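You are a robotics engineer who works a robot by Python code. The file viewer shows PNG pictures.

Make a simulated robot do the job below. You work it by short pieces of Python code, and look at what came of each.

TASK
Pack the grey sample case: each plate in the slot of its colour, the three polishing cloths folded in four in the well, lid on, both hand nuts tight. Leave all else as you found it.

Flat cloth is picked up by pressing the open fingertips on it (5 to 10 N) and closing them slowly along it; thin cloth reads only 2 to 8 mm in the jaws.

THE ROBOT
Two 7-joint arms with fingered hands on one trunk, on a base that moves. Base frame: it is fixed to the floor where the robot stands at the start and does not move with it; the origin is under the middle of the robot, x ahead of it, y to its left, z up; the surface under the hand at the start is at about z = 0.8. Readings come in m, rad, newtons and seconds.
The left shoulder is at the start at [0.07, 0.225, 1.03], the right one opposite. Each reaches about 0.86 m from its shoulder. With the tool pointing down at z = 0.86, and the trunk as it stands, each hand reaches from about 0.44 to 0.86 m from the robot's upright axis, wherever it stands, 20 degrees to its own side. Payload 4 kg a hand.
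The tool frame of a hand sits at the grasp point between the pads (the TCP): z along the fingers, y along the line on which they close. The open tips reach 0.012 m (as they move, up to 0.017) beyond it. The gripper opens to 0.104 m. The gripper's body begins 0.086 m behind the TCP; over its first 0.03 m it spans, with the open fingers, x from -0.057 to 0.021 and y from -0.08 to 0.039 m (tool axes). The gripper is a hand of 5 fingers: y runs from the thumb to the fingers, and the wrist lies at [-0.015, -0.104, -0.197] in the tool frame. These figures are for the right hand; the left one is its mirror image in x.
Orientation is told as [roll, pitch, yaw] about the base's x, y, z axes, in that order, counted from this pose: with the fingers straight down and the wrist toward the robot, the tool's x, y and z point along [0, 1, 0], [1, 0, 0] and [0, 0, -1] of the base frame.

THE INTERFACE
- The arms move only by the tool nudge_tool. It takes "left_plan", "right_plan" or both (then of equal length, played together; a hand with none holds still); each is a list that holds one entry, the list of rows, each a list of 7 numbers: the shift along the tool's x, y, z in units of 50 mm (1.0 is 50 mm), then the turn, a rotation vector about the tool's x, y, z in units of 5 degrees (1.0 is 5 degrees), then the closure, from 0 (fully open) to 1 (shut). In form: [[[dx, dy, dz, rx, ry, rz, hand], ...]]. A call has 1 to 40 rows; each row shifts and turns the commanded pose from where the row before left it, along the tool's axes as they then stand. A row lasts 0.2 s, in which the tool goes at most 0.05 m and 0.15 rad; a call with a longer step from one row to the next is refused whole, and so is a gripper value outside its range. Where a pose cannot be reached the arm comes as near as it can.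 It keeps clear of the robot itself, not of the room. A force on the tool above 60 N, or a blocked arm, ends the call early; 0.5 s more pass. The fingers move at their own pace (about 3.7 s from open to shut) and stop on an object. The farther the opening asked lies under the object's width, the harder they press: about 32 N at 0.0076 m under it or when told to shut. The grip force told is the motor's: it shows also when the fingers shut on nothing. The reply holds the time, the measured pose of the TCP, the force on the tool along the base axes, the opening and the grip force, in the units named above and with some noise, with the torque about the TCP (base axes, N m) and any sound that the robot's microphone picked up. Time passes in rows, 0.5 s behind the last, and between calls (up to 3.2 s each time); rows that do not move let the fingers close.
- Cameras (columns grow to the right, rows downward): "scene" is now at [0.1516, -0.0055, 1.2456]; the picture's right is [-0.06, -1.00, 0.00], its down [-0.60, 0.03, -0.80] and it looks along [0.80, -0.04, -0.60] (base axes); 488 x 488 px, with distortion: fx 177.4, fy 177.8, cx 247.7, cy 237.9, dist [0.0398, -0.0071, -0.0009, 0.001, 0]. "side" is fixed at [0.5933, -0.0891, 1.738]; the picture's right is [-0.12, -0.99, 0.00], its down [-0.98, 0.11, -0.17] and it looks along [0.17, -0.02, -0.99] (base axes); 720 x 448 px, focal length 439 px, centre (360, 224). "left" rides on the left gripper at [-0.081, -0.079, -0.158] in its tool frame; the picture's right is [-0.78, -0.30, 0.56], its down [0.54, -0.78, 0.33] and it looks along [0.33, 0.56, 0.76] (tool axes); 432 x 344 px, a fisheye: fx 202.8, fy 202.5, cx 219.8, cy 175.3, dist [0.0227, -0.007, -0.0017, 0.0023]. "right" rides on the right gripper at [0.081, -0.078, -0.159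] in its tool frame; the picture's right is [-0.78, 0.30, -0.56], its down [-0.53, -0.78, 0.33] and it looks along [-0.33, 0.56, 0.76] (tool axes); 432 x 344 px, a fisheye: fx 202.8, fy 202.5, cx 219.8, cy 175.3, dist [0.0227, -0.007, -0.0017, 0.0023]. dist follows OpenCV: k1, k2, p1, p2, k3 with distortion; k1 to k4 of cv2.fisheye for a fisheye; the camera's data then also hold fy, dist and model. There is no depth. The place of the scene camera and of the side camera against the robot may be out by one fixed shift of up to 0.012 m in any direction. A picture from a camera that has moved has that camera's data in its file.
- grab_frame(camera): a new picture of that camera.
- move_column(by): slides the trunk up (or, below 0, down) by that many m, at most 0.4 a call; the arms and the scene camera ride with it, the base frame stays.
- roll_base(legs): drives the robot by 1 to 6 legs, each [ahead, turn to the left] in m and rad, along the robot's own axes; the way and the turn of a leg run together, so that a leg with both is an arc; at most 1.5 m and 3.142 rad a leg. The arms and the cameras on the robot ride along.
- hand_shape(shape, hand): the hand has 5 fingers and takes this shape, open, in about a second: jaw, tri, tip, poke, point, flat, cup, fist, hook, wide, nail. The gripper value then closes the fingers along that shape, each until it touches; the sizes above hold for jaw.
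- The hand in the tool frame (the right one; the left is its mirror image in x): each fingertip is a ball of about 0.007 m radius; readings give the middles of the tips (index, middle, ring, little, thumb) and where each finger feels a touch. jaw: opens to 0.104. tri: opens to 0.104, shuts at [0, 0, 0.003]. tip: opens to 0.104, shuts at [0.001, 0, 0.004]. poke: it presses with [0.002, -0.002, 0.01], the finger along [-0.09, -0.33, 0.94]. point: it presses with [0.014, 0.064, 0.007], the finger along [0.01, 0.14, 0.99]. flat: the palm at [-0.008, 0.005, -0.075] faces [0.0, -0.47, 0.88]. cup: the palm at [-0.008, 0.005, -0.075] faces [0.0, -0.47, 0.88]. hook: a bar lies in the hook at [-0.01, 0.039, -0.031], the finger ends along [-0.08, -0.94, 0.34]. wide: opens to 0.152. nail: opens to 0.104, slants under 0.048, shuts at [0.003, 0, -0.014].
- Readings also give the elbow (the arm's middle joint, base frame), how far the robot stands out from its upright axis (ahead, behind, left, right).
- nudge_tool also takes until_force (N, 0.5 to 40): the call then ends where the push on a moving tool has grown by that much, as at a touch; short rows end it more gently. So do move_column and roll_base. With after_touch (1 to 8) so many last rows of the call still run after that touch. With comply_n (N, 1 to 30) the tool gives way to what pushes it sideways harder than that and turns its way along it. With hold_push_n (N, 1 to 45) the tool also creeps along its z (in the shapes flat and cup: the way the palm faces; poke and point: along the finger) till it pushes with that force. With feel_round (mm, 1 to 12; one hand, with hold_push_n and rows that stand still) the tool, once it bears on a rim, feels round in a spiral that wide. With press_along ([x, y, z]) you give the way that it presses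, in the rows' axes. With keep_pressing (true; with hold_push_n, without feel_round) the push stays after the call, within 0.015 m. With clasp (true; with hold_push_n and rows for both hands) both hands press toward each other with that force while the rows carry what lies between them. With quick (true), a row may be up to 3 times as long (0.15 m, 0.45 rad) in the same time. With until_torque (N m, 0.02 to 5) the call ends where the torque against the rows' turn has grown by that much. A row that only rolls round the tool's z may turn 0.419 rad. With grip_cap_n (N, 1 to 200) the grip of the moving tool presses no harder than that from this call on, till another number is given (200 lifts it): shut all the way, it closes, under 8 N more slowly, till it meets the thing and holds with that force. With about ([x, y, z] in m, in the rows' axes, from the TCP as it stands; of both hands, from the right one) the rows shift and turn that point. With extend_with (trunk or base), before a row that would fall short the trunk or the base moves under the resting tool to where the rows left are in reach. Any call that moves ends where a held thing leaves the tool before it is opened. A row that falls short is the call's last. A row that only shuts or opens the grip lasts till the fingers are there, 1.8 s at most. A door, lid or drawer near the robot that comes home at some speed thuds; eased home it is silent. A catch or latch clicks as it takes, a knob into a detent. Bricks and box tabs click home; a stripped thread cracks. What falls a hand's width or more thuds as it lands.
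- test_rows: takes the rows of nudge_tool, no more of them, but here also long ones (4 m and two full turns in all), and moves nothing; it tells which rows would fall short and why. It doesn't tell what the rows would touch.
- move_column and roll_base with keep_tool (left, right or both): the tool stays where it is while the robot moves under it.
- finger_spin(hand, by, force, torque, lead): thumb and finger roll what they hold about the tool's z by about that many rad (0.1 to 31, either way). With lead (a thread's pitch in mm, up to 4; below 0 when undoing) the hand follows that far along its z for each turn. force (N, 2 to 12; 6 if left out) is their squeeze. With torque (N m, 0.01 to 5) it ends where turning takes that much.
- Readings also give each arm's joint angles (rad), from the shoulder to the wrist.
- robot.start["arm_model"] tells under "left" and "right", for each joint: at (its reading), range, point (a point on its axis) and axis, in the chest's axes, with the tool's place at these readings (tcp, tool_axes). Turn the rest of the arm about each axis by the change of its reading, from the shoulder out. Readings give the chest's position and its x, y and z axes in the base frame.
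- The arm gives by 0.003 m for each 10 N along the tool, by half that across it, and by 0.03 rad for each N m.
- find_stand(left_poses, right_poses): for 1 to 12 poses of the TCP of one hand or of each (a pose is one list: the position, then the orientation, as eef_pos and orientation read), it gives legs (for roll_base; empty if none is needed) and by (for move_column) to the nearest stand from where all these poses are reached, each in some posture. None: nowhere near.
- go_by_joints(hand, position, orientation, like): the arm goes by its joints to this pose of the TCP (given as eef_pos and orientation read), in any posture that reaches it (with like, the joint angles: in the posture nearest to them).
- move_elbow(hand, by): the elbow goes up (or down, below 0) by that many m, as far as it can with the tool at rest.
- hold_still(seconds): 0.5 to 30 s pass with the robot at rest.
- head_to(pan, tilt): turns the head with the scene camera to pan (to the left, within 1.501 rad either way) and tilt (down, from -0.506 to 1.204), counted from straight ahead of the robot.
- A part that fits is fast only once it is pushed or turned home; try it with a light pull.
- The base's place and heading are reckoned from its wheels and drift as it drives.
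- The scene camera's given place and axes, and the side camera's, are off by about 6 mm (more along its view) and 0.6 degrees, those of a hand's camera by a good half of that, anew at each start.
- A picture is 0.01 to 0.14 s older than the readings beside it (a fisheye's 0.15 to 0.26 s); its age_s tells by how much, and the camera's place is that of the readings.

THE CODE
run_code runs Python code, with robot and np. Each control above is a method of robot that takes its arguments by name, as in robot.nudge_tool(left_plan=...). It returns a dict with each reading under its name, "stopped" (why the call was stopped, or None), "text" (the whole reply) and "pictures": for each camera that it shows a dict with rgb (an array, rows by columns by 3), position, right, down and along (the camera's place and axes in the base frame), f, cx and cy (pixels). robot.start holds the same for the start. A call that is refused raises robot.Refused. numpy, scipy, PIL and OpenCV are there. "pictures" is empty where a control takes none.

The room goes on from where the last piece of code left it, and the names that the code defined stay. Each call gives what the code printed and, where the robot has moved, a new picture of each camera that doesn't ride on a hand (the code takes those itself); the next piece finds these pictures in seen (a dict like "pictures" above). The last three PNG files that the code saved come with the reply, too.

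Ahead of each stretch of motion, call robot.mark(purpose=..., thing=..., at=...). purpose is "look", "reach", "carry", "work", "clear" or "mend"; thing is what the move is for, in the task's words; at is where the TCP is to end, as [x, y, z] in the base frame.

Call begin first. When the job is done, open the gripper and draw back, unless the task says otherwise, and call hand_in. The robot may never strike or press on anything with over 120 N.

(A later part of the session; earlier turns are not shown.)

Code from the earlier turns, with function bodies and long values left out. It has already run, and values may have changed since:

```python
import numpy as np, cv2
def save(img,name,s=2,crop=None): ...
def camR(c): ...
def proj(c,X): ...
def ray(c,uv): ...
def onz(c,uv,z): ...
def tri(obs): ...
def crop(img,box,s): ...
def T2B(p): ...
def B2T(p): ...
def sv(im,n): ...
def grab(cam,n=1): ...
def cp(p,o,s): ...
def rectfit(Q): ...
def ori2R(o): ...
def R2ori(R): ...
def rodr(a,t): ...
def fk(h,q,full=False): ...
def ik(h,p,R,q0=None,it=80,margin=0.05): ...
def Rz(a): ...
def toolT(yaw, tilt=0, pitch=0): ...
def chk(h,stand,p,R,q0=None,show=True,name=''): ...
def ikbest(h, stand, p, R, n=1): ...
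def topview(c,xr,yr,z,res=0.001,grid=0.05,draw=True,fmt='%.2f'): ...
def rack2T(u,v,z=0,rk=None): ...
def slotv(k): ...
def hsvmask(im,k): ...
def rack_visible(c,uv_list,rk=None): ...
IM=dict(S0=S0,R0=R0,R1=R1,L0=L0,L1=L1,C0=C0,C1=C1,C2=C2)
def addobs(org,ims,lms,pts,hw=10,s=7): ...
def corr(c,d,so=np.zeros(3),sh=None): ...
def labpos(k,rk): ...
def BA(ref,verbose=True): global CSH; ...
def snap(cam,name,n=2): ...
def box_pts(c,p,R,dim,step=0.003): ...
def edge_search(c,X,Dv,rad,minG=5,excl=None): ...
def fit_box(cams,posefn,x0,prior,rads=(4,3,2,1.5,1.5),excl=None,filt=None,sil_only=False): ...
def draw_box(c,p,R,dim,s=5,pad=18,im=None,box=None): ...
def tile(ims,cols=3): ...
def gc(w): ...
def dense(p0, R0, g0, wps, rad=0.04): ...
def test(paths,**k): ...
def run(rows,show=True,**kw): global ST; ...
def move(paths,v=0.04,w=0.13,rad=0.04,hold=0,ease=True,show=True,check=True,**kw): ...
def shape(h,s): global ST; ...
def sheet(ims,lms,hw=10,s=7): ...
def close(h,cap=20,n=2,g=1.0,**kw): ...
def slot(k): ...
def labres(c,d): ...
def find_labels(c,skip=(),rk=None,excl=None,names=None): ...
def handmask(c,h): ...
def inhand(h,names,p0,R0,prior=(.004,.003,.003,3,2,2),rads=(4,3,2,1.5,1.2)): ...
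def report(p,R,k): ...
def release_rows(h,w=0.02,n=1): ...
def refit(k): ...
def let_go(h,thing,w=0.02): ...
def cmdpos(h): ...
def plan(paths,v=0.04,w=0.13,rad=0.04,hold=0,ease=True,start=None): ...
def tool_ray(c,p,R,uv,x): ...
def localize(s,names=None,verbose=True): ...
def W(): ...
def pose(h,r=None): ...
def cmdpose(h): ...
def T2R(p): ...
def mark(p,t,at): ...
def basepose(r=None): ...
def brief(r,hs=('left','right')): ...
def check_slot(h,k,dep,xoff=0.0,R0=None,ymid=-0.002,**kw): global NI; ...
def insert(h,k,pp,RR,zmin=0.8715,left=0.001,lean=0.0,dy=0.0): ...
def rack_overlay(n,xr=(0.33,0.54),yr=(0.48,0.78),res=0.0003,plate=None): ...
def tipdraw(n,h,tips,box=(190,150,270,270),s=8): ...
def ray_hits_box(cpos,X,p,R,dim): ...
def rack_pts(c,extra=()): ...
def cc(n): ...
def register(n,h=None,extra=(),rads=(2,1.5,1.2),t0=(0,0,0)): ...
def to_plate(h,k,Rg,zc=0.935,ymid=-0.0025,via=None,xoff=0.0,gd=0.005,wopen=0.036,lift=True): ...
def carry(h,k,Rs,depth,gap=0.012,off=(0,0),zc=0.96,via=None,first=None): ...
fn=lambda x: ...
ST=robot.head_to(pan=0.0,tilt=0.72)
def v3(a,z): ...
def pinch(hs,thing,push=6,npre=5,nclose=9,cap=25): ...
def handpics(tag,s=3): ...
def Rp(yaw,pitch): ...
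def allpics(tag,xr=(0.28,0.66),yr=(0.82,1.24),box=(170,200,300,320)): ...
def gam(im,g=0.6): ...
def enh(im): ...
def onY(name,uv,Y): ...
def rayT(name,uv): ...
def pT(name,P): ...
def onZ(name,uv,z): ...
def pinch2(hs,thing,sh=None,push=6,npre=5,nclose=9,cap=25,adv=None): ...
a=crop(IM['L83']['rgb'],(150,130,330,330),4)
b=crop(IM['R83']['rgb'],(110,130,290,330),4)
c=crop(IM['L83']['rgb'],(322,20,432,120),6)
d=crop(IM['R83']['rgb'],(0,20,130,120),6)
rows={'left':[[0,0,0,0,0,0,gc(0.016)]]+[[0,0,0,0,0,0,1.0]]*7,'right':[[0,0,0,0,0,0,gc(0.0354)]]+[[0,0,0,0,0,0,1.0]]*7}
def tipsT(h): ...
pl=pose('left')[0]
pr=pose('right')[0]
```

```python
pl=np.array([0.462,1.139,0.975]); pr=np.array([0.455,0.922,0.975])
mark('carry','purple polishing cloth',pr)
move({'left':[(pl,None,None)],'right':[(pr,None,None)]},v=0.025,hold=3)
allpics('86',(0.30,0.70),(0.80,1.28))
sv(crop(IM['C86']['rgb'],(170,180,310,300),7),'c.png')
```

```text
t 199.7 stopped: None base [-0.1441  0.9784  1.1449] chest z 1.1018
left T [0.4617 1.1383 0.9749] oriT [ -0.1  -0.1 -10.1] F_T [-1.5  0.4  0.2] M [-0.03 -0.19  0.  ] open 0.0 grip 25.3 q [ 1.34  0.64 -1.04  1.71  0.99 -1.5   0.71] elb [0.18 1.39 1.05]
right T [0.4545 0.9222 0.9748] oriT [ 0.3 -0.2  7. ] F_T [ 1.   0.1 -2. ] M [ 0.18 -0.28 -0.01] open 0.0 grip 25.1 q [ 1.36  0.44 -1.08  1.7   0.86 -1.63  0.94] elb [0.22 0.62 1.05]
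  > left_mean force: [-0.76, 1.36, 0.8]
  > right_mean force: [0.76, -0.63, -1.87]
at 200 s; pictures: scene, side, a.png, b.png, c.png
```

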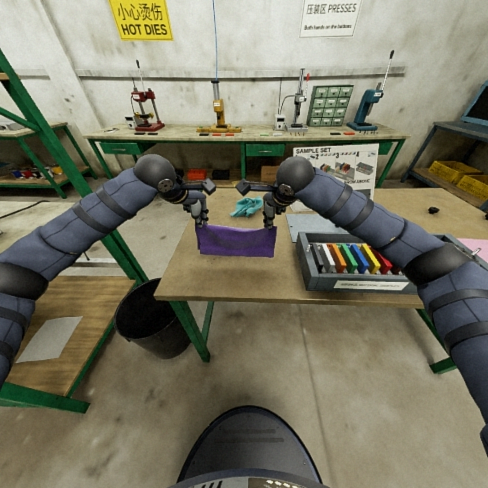

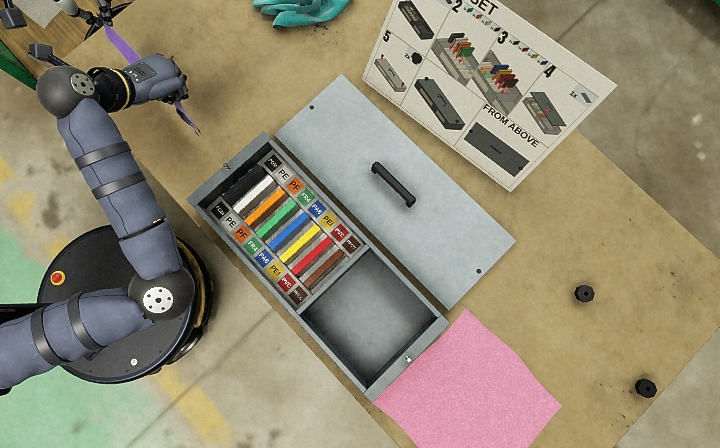

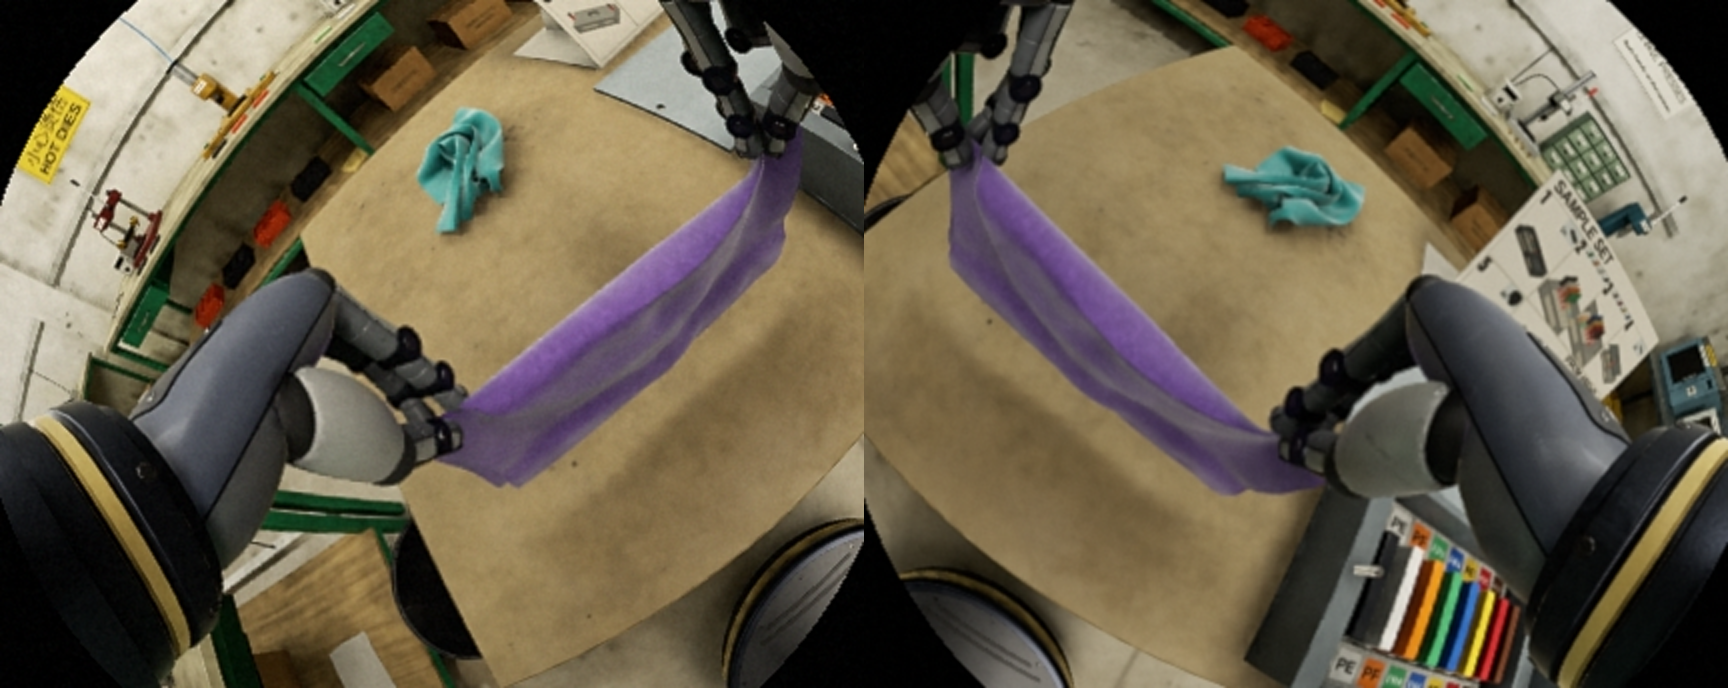

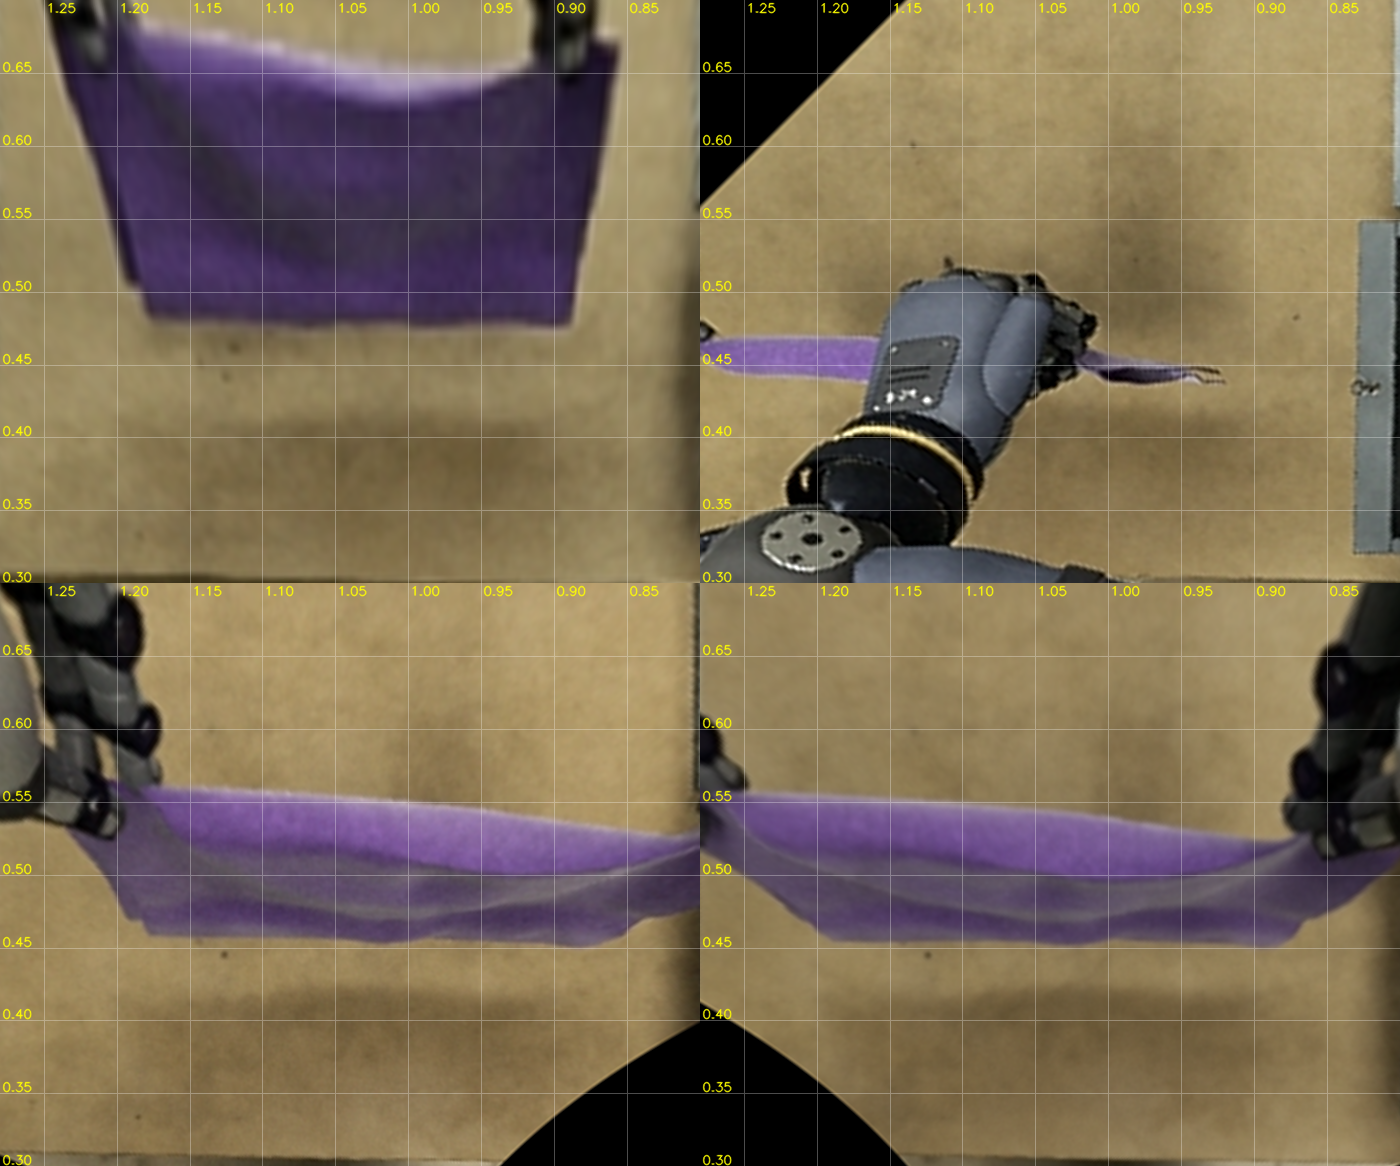

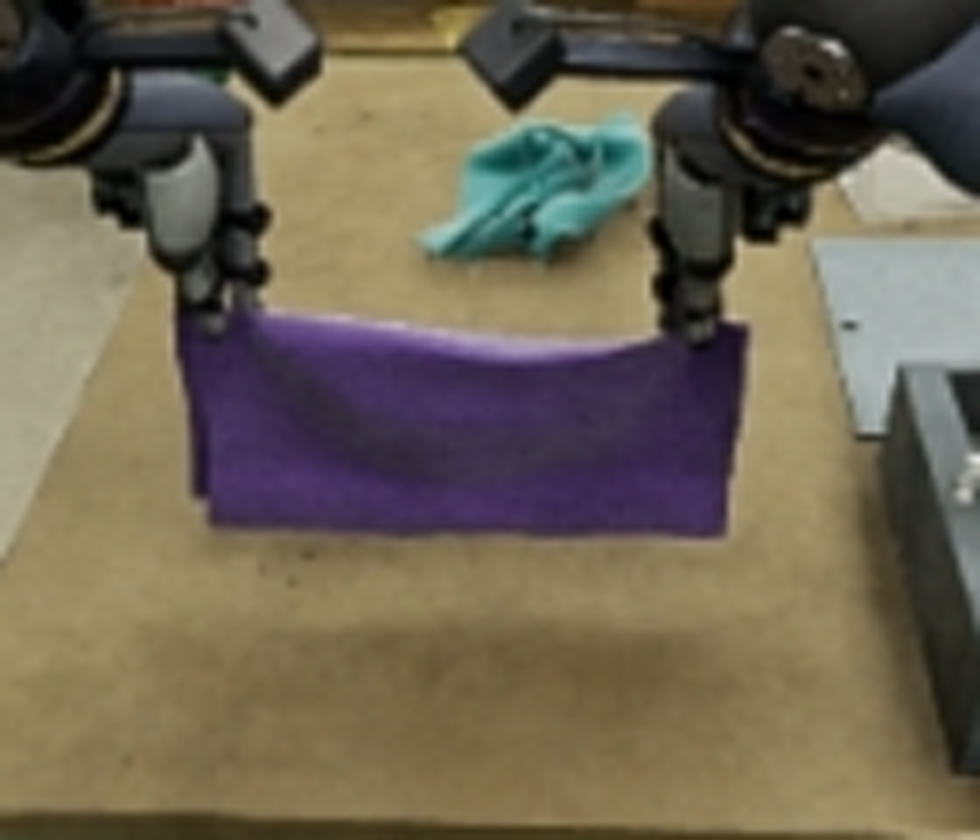

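```python
def onX(name,uv,X):
    o,d=rayT(name,uv); return o+d*(X-o[0])/d[0]
def frontview(name,X,yr,zr,res=0.0005,grid=0.05):
    c=cc(name); zs=zr[1]-res*np.arange(int(round((zr[1]-zr[0])/res))); ys=yr[1]-res*np.arange(int(round((yr[1]-yr[0])/res)))
    Y,Z=np.meshgrid(ys,zs); pts=T2B(np.stack([np.full(Y.size,X),Y.ravel(),Z.ravel()],1))
    uv=(proj(c,pts)-0.5).astype(np.float32).reshape(Y.shape+(2,))
    im=cv2.remap(np.ascontiguousarray(c['rgb']),uv[...,0],uv[...,1],cv2.INTER_CUBIC)
    im=gam(im,0.7); ov=im.copy()
    for z in np.arange(np.ceil(zr[0]/grid)*grid,zr[1],grid): r=int(round((zr[1]-z)/res)); cv2.line(ov,(0,r),(im.shape[1],r),(255,255,255),1); cv2.putText(im,'%.2f'%z,(2,r-2),0,0.42,(255,255,0),1); cv2.putText(ov,'%.2f'%z,(2,r-2),0,0.42,(255,255,0),1)
    for y in np.arange(np.ceil(yr[0]/grid)*grid,yr[1],grid): q=int(round((yr[1]-y)/res)); cv2.line(ov,(q,0),(q,im.shape[0]),(255,255,255),1); cv2.putText(im,'%.2f'%y,(q+2,12),0,0.42,(255,255,0),1); cv2.putText(ov,'%.2f'%y,(q+2,12),0,0.42,(255,255,0),1)
    return cv2.addWeighted(ov,0.3,im,0.7,0)
snap('scene','C86',6); snap('side','S86',6)
sv(frontview('C86',0.456,(0.85,1.22),(0.79,1.02),0.0004),'c.png')
sv(gam(crop(IM['S86']['rgb'],(160,85,220,145),14),0.7),'d.png')
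for uv in [(199.5,134.5),(196,135.5)]: print(onZ('S86',uv,0.825),onZ('S86',uv,0.86))
```

```text
[0.4405 0.9129 0.825 ] [0.4405 0.8938 0.86  ]
[0.4335 0.9166 0.825 ] [0.4338 0.8973 0.86  ]
at 201 s; pictures: c.png, d.png
```

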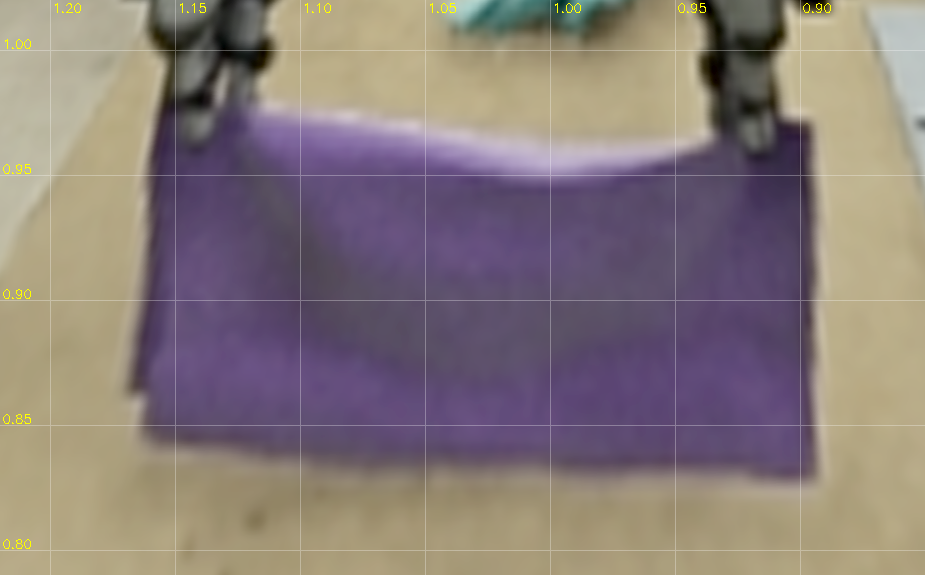

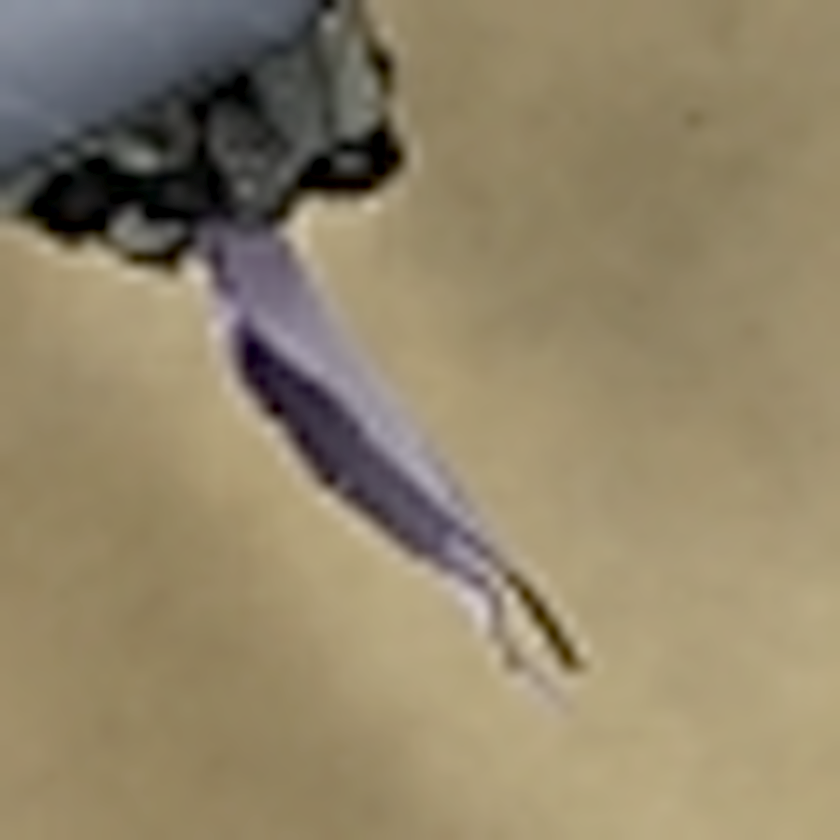

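```python
B4=(-0.144,0.978,1.1,1.10)
for X in (0.44,0.47,0.50,0.53):
    for yaw in (90,):
        q,m=ikbest('right',B4,np.array([X,1.03,0.813]),toolT(yaw)); print('R pinch',X,yaw,None if q is None else q.round(2),m)
for X in (0.52,0.56):
  for pit in (0,15,25):
    q,m=ikbest('right',B4,np.array([X,0.92,0.825]),toolT(7,0,pit)); q2,m2=ikbest('left',B4,np.array([X,1.14,0.825]),toolT(-10,0,pit)); print('lay',X,pit,m,m2)
for yaw in (90,45,0,-45,-90):
    for P in ((0.35,0.375,0.96),(0.48,0.375,0.83),(0.43,0.29,0.96),(0.43,0.43,0.83),(0.43,0.455,0.96),(0.43,0.325,0.83)):
        q,m=ikbest('right',B4,np.array(P),toolT(yaw)); print(yaw,P,None if q is None else round(m,2),end=' | ')
    print()
```

```text
R pinch 0.44 90 [ 1.24  0.24 -1.27  1.15  1.62 -1.15 -0.79] 0.45
R pinch 0.47 90 [ 1.26  0.16 -1.24  0.95  1.65 -1.18 -0.91] 0.45
R pinch 0.5 90 [ 1.3   0.05 -1.21  0.69  1.68 -1.22 -1.06] 0.45
R pinch 0.53 90 [ 1.41 -0.21 -1.14  0.09  1.73 -1.28 -1.39] 0
lay 0.52 0 0.45 0.45
lay 0.52 15 0.45 0.45
lay 0.52 25 0.45 0.45
lay 0.56 0 0.45 0.45
lay 0.56 15 0.45 0.45
lay 0.56 25 0.25 0.35
90 (0.35, 0.375, 0.96) 0 | 90 (0.48, 0.375, 0.83) 0 | 90 (0.43, 0.29, 0.96) 0 | 90 (0.43, 0.43, 0.83) 0 | 90 (0.43, 0.455, 0.96) 0 | 90 (0.43, 0.325, 0.83) 0 | 
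45 (0.35, 0.375, 0.96) 0.45 | 45 (0.48, 0.375, 0.83) 0 | 45 (0.43, 0.29, 0.96) 0 | 45 (0.43, 0.43, 0.83) 0.45 | 45 (0.43, 0.455, 0.96) 0.45 | 45 (0.43, 0.325, 0.83) 0 | 
0 (0.35, 0.375, 0.96) 0.45 | 0 (0.48, 0.375, 0.83) 0.45 | 0 (0.43, 0.29, 0.96) 0.45 | 0 (0.43, 0.43, 0.83) 0.45 | 0 (0.43, 0.455, 0.96) 0.45 | 0 (0.43, 0.325, 0.83) 0.45 | 
-45 (0.35, 0.375, 0.96) 0.45 | -45 (0.48, 0.375, 0.83) 0.45 | -45 (0.43, 0.29, 0.96) 0.45 | -45 (0.43, 0.43, 0.83) 0.45 | -45 (0.43, 0.455, 0.96) 0.45 | -45 (0.43, 0.325, 0.83) 0.45 | 
-90 (0.35, 0.375, 0.96) 0.25 | -90 (0.48, 0.375, 0.83) 0.45 | -90 (0.43, 0.29, 0.96) 0.45 | -90 (0.43, 0.43, 0.83) 0.45 | -90 (0.43, 0.455, 0.96) 0.35 | -90 (0.43, 0.325, 0.83) 0.45 |
at 201 s; pictures: none, as the robot has not moved
```

```python
def both(X,z,pit,yl=1.1405,yr=0.9205,dl=0.004): return (np.array([X+dl,yl,z]),toolT(-10,0,pit),None),(np.array([X-dl,yr,z]),toolT(7,0,pit),None)
w1=both(0.405,0.952,0); w2=both(0.42,0.925,3); w3=both(0.515,0.838,20); w4=both(0.538,0.826,22)
mark('carry','purple polishing cloth',w4[1][0])
move({'left':[w1[0],w2[0],w3[0],w4[0]],'right':[w1[1],w2[1],w3[1],w4[1]]},v=0.02,rad=0.015,hold=2)
allpics('87',(0.30,0.70),(0.80,1.28))
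```

```text
t 204.8 stopped: None base [-0.1441  0.9784  1.1449] chest z 1.1013
left T [0.5423 1.1395 0.8264] oriT [ -0.2  22.  -10.3] F_T [1.6 0.7 1. ] M [-0.43  0.17  0.11] open 0.0 grip 25.0 q [ 1.33  0.24 -1.13  0.76  1.06 -1.4   0.26] elb [0.23 1.26 1.03]
right T [0.5338 0.9202 0.8258] oriT [-0.1 22.1  7. ] F_T [1.5 0.8 0.3] M [ 0.31 -0.18  0.06] open 0.0 grip 24.6 q [ 1.32  0.12 -1.14  0.78  1.   -1.43  0.49] elb [0.24 0.73 1.03]
  > left_mean force: [1.35, -1.13, 0.85]
  > right_mean force: [1.76, -0.83, 0.36]
at 205 s; pictures: scene, side, a.png, b.png
```

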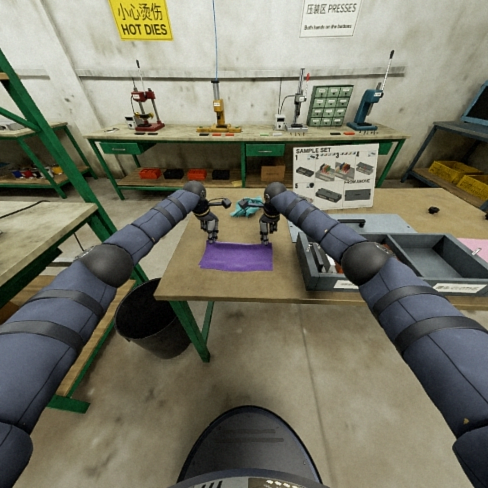

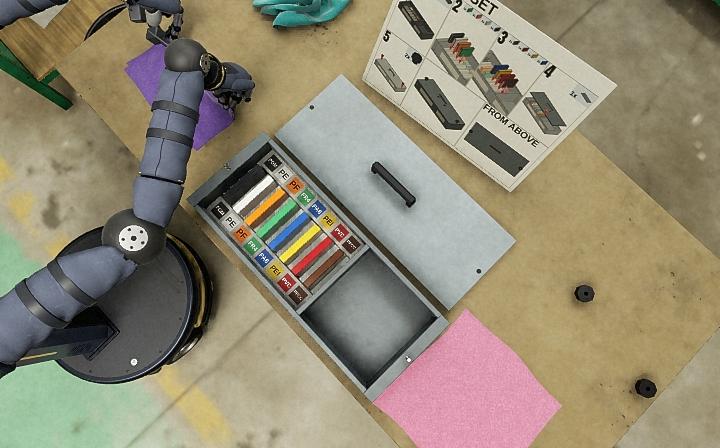

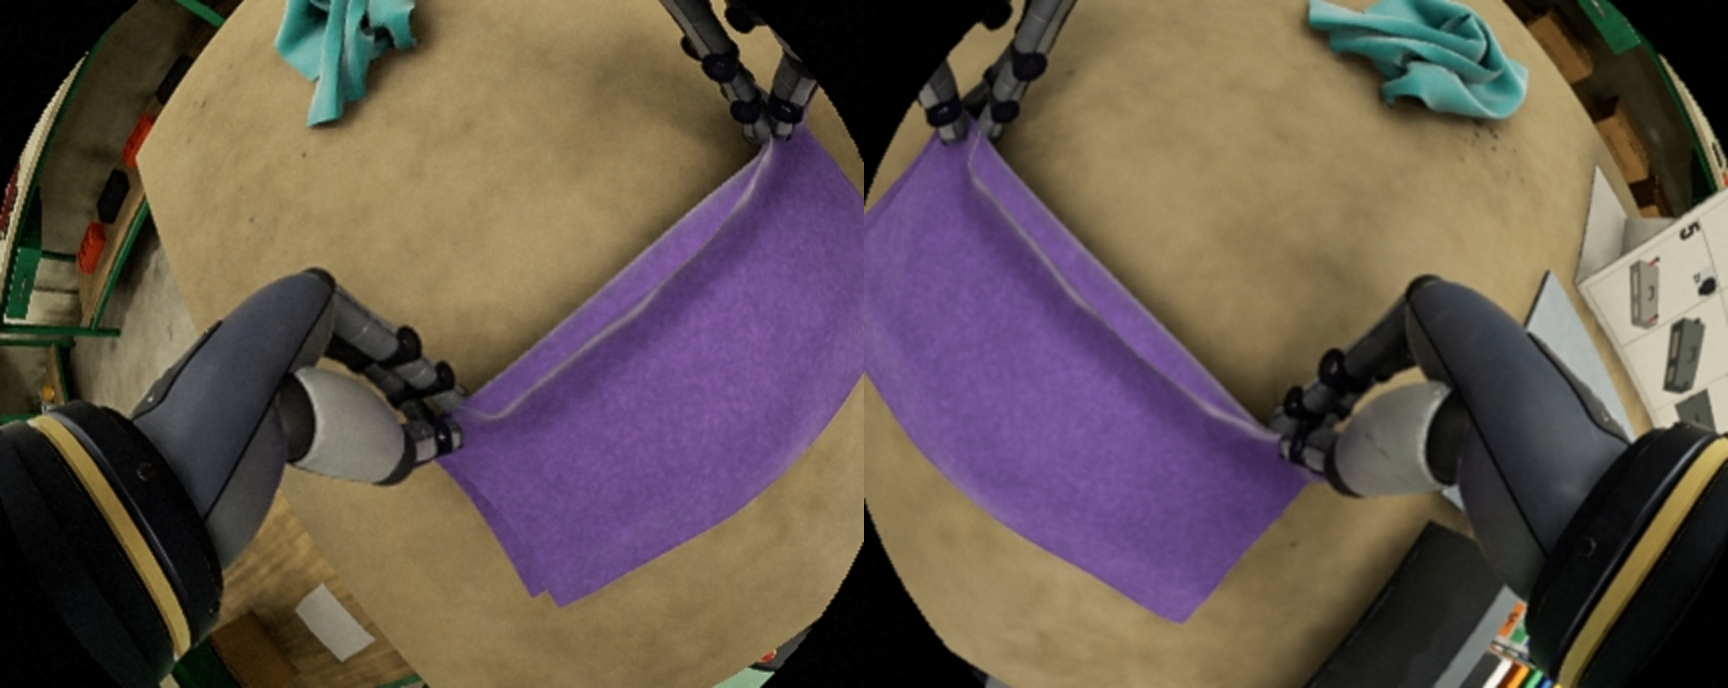

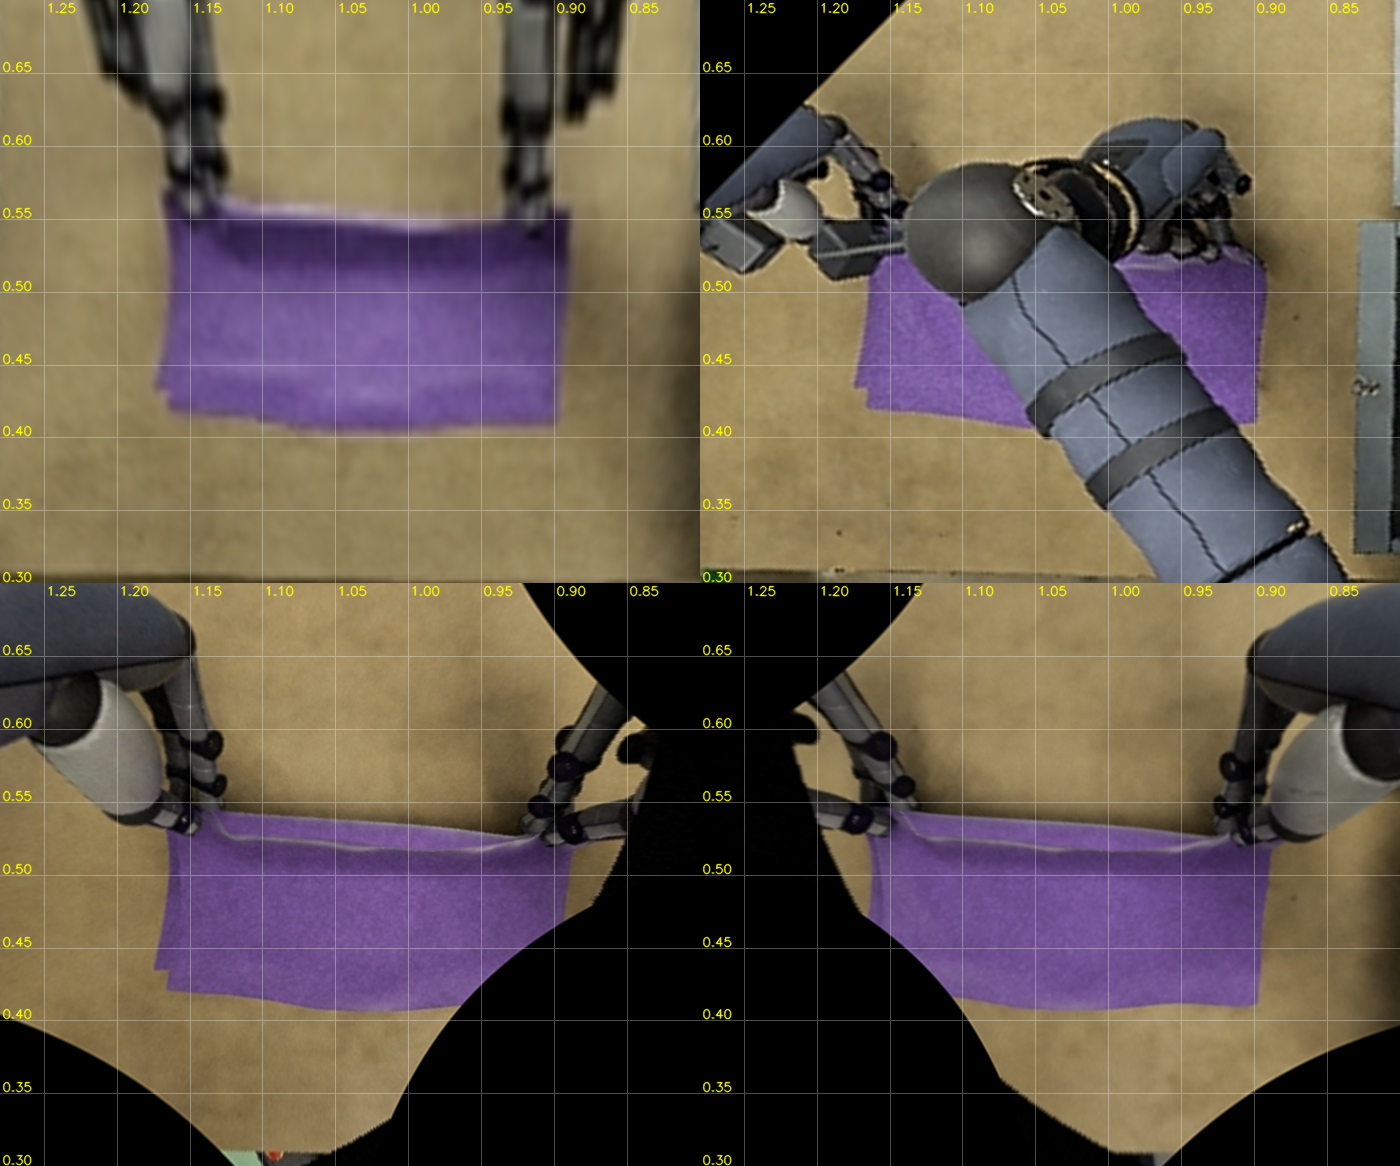

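```python
w=both(0.551,0.827,14)
mark('clear','purple polishing cloth',w[1][0])
move({'left':[(w[0][0],w[0][1],gc(0.03))],'right':[(w[1][0],w[1][1],gc(0.03))]},v=0.003,hold=2)
allpics('88',(0.30,0.70),(0.80,1.28))
print(tipsT('left'),tipsT('right'))
```

```text
t 206.4 stopped: None base [-0.144   0.9784  1.1449] chest z 1.1029
left T [0.5553 1.1405 0.8265] oriT [ -0.1  14.3 -10.3] F_T [ 1.6  0.6 -1. ] M [-0.15  0.03  0.08] open 0.0301 grip 0.0 q [ 1.3   0.31 -1.15  0.91  1.03 -1.28  0.34] elb [0.22 1.29 1.02]
right T [0.547  0.9208 0.8263] oriT [-0.2 14.1  7. ] F_T [ 0.7  0.6 -0.5] M [ 0.13 -0.21 -0.01] open 0.0294 grip 0.1 q [ 1.28  0.19 -1.16  0.93  0.91 -1.34  0.57] elb [0.24 0.71 1.02]
  > left_mean force: [1.6, -1.02, -0.86]
  > right_mean force: [0.4, -0.38, -0.47]
[[0.5735 1.1279 0.8167]
 [0.5769 1.1459 0.8175]
 [0.5664 1.1637 0.8822]
 [0.5694 1.1763 0.8882]
 [0.5329 1.1446 0.8293]] [[0.5663 0.9306 0.8175]
 [0.5678 0.9142 0.8171]
 [0.5567 0.8968 0.8829]
 [0.5582 0.8856 0.8887]
 [0.5241 0.9177 0.8287]]
at 206 s; pictures: scene, side, a.png, b.png
```

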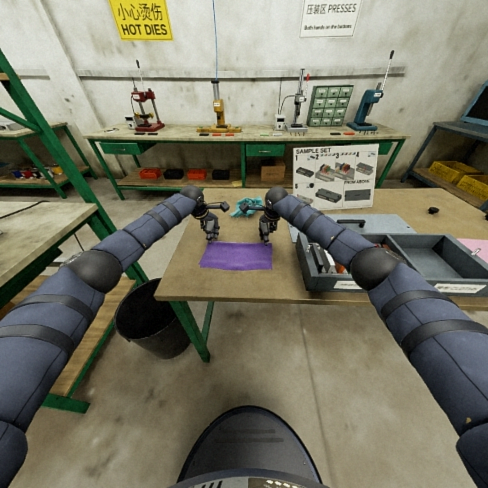

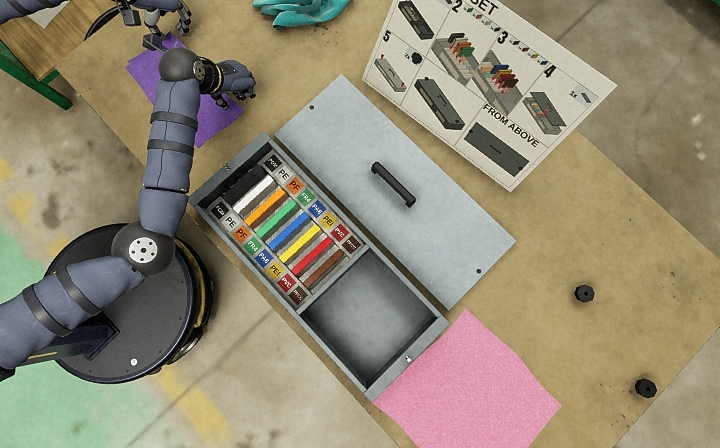

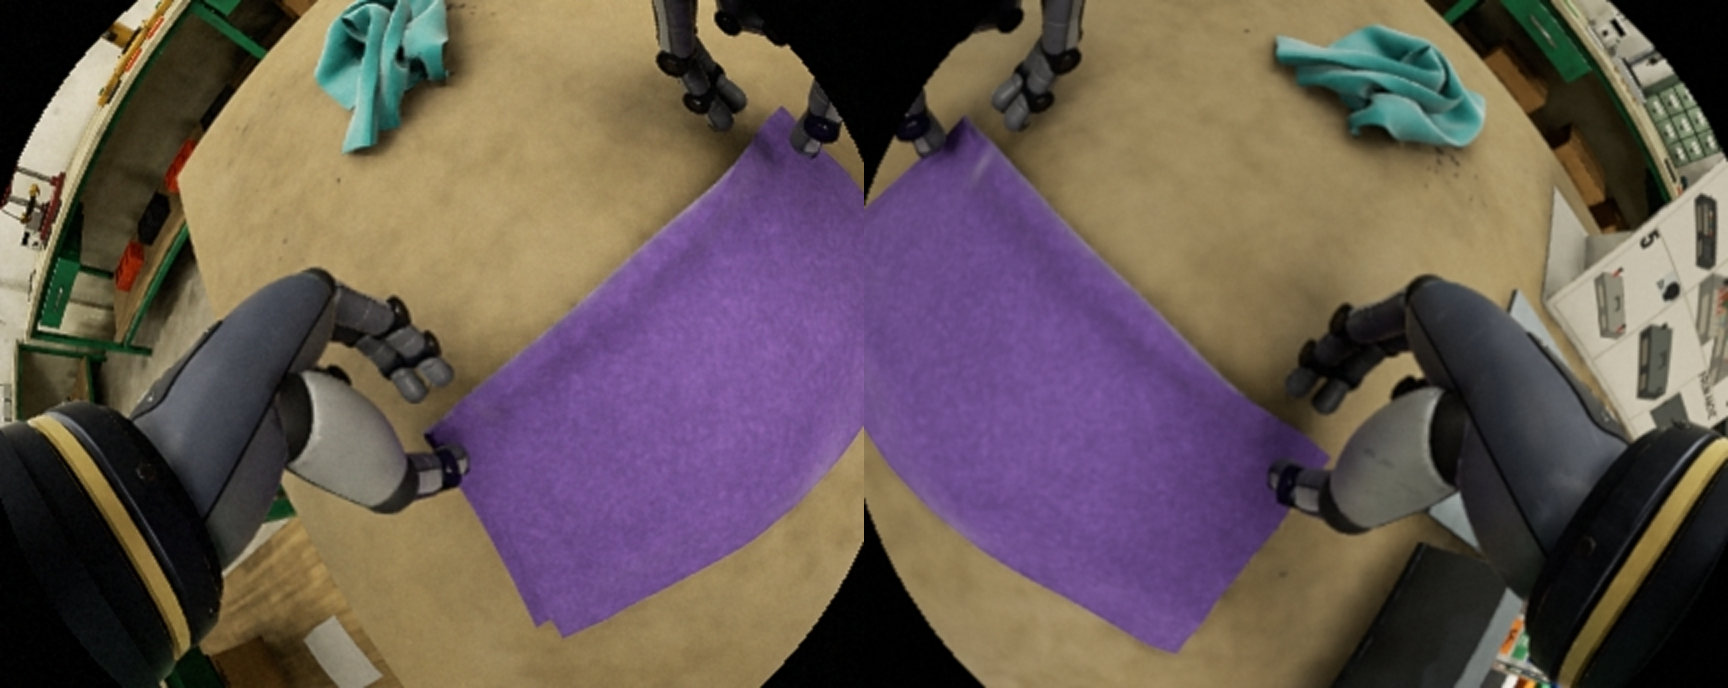

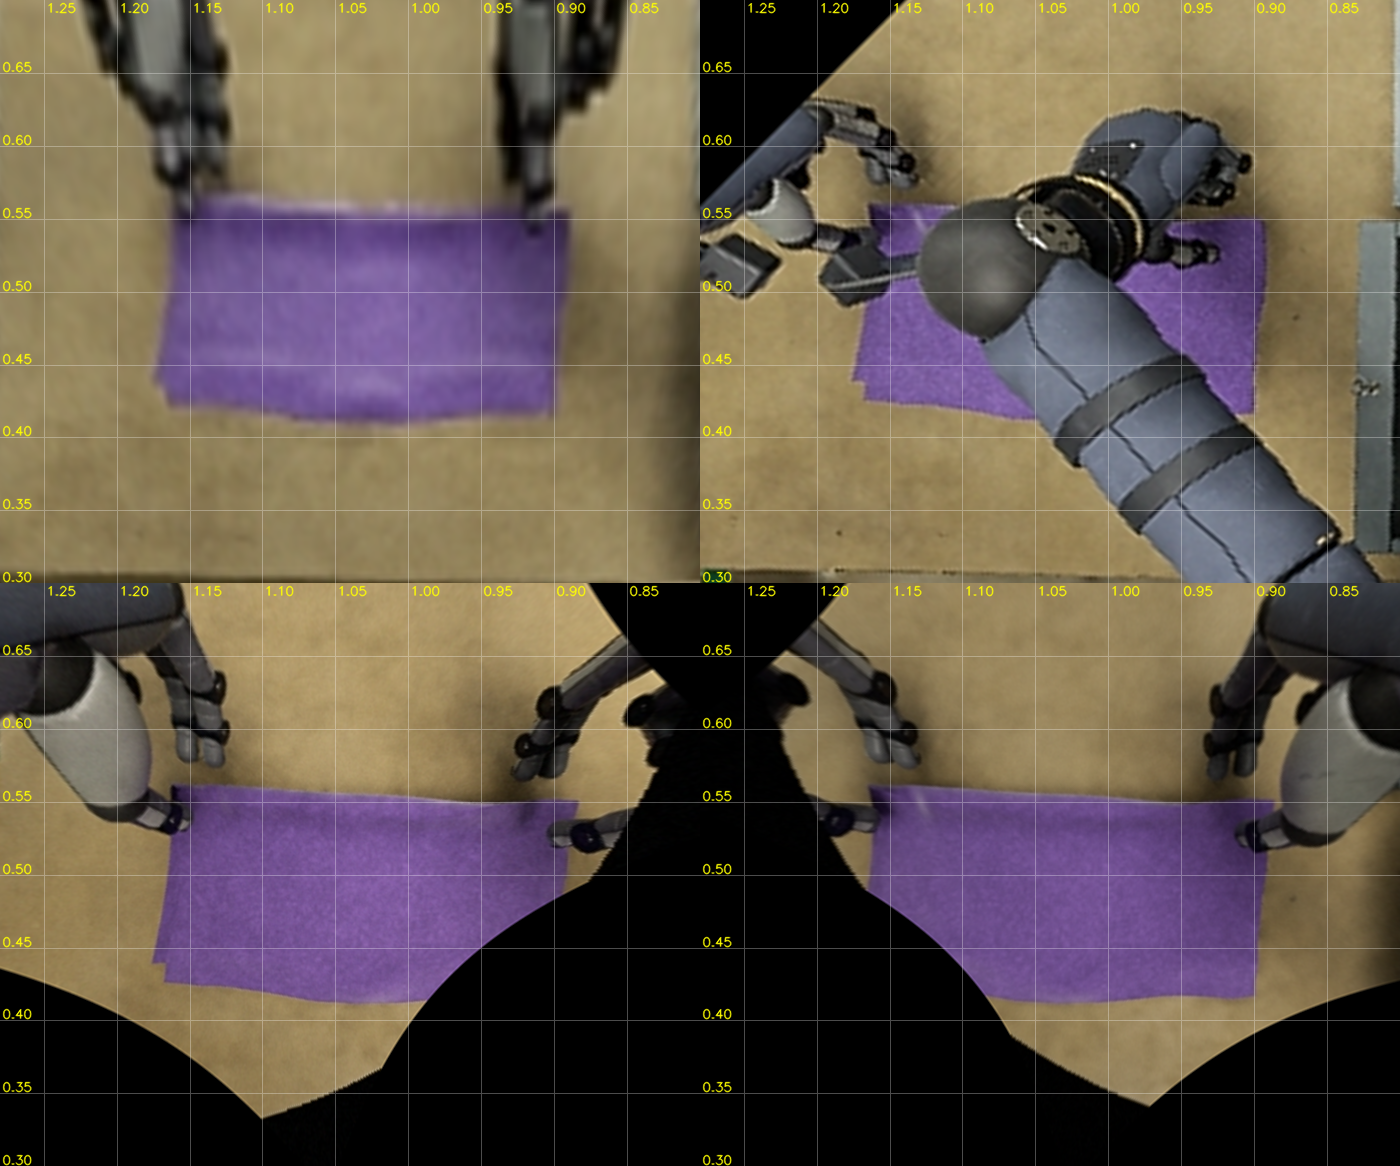

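```python
pR=np.array([0.486,1.031,0.825]); RR=toolT(88)
mark('reach','purple polishing cloth',pR)
move({'left':[((0.545,1.16,0.875),toolT(-10,0,5),gc(0.04)),((0.52,1.25,0.92),toolT(-12),gc(0.04)),((0.51,1.28,0.93),toolT(-15),gc(0.04))],
      'right':[((0.53,0.93,0.865),toolT(20,0,5),gc(0.04)),((0.49,1.02,0.865),toolT(80),gc(0.04)),(pR,RR,gc(0.04))]},v=0.035,rad=0.025,hold=2)
allpics('89',(0.30,0.70),(0.80,1.28))
```

```text
t 209.5 stopped: None base [-0.144   0.9784  1.1449] chest z 1.1028
left T [0.5105 1.2804 0.9301] oriT [  0.2   0.  -14.8] F_T [1.1 0.4 1.5] M [-0.02  0.04 -0.05] open 0.0391 grip 0.1 q [ 1.26  0.83 -1.    1.43  1.16 -1.24  0.22] elb [0.14 1.43 1.04]
right T [0.4853 1.0307 0.8247] oriT [ 0.   0.  88.1] F_T [ 1.4  2.3 -0.3] M [-0.21 -0.11  0.16] open 0.0391 grip 0.1 q [ 1.22  0.09 -1.04  0.85  1.48 -1.28 -0.93] elb [0.23 0.74 1.  ]
  > left_mean force: [0.67, -0.32, 1.64]
  > right_mean force: [1.81, 0.24, -0.16]
at 210 s; pictures: scene, side, a.png, b.png
```

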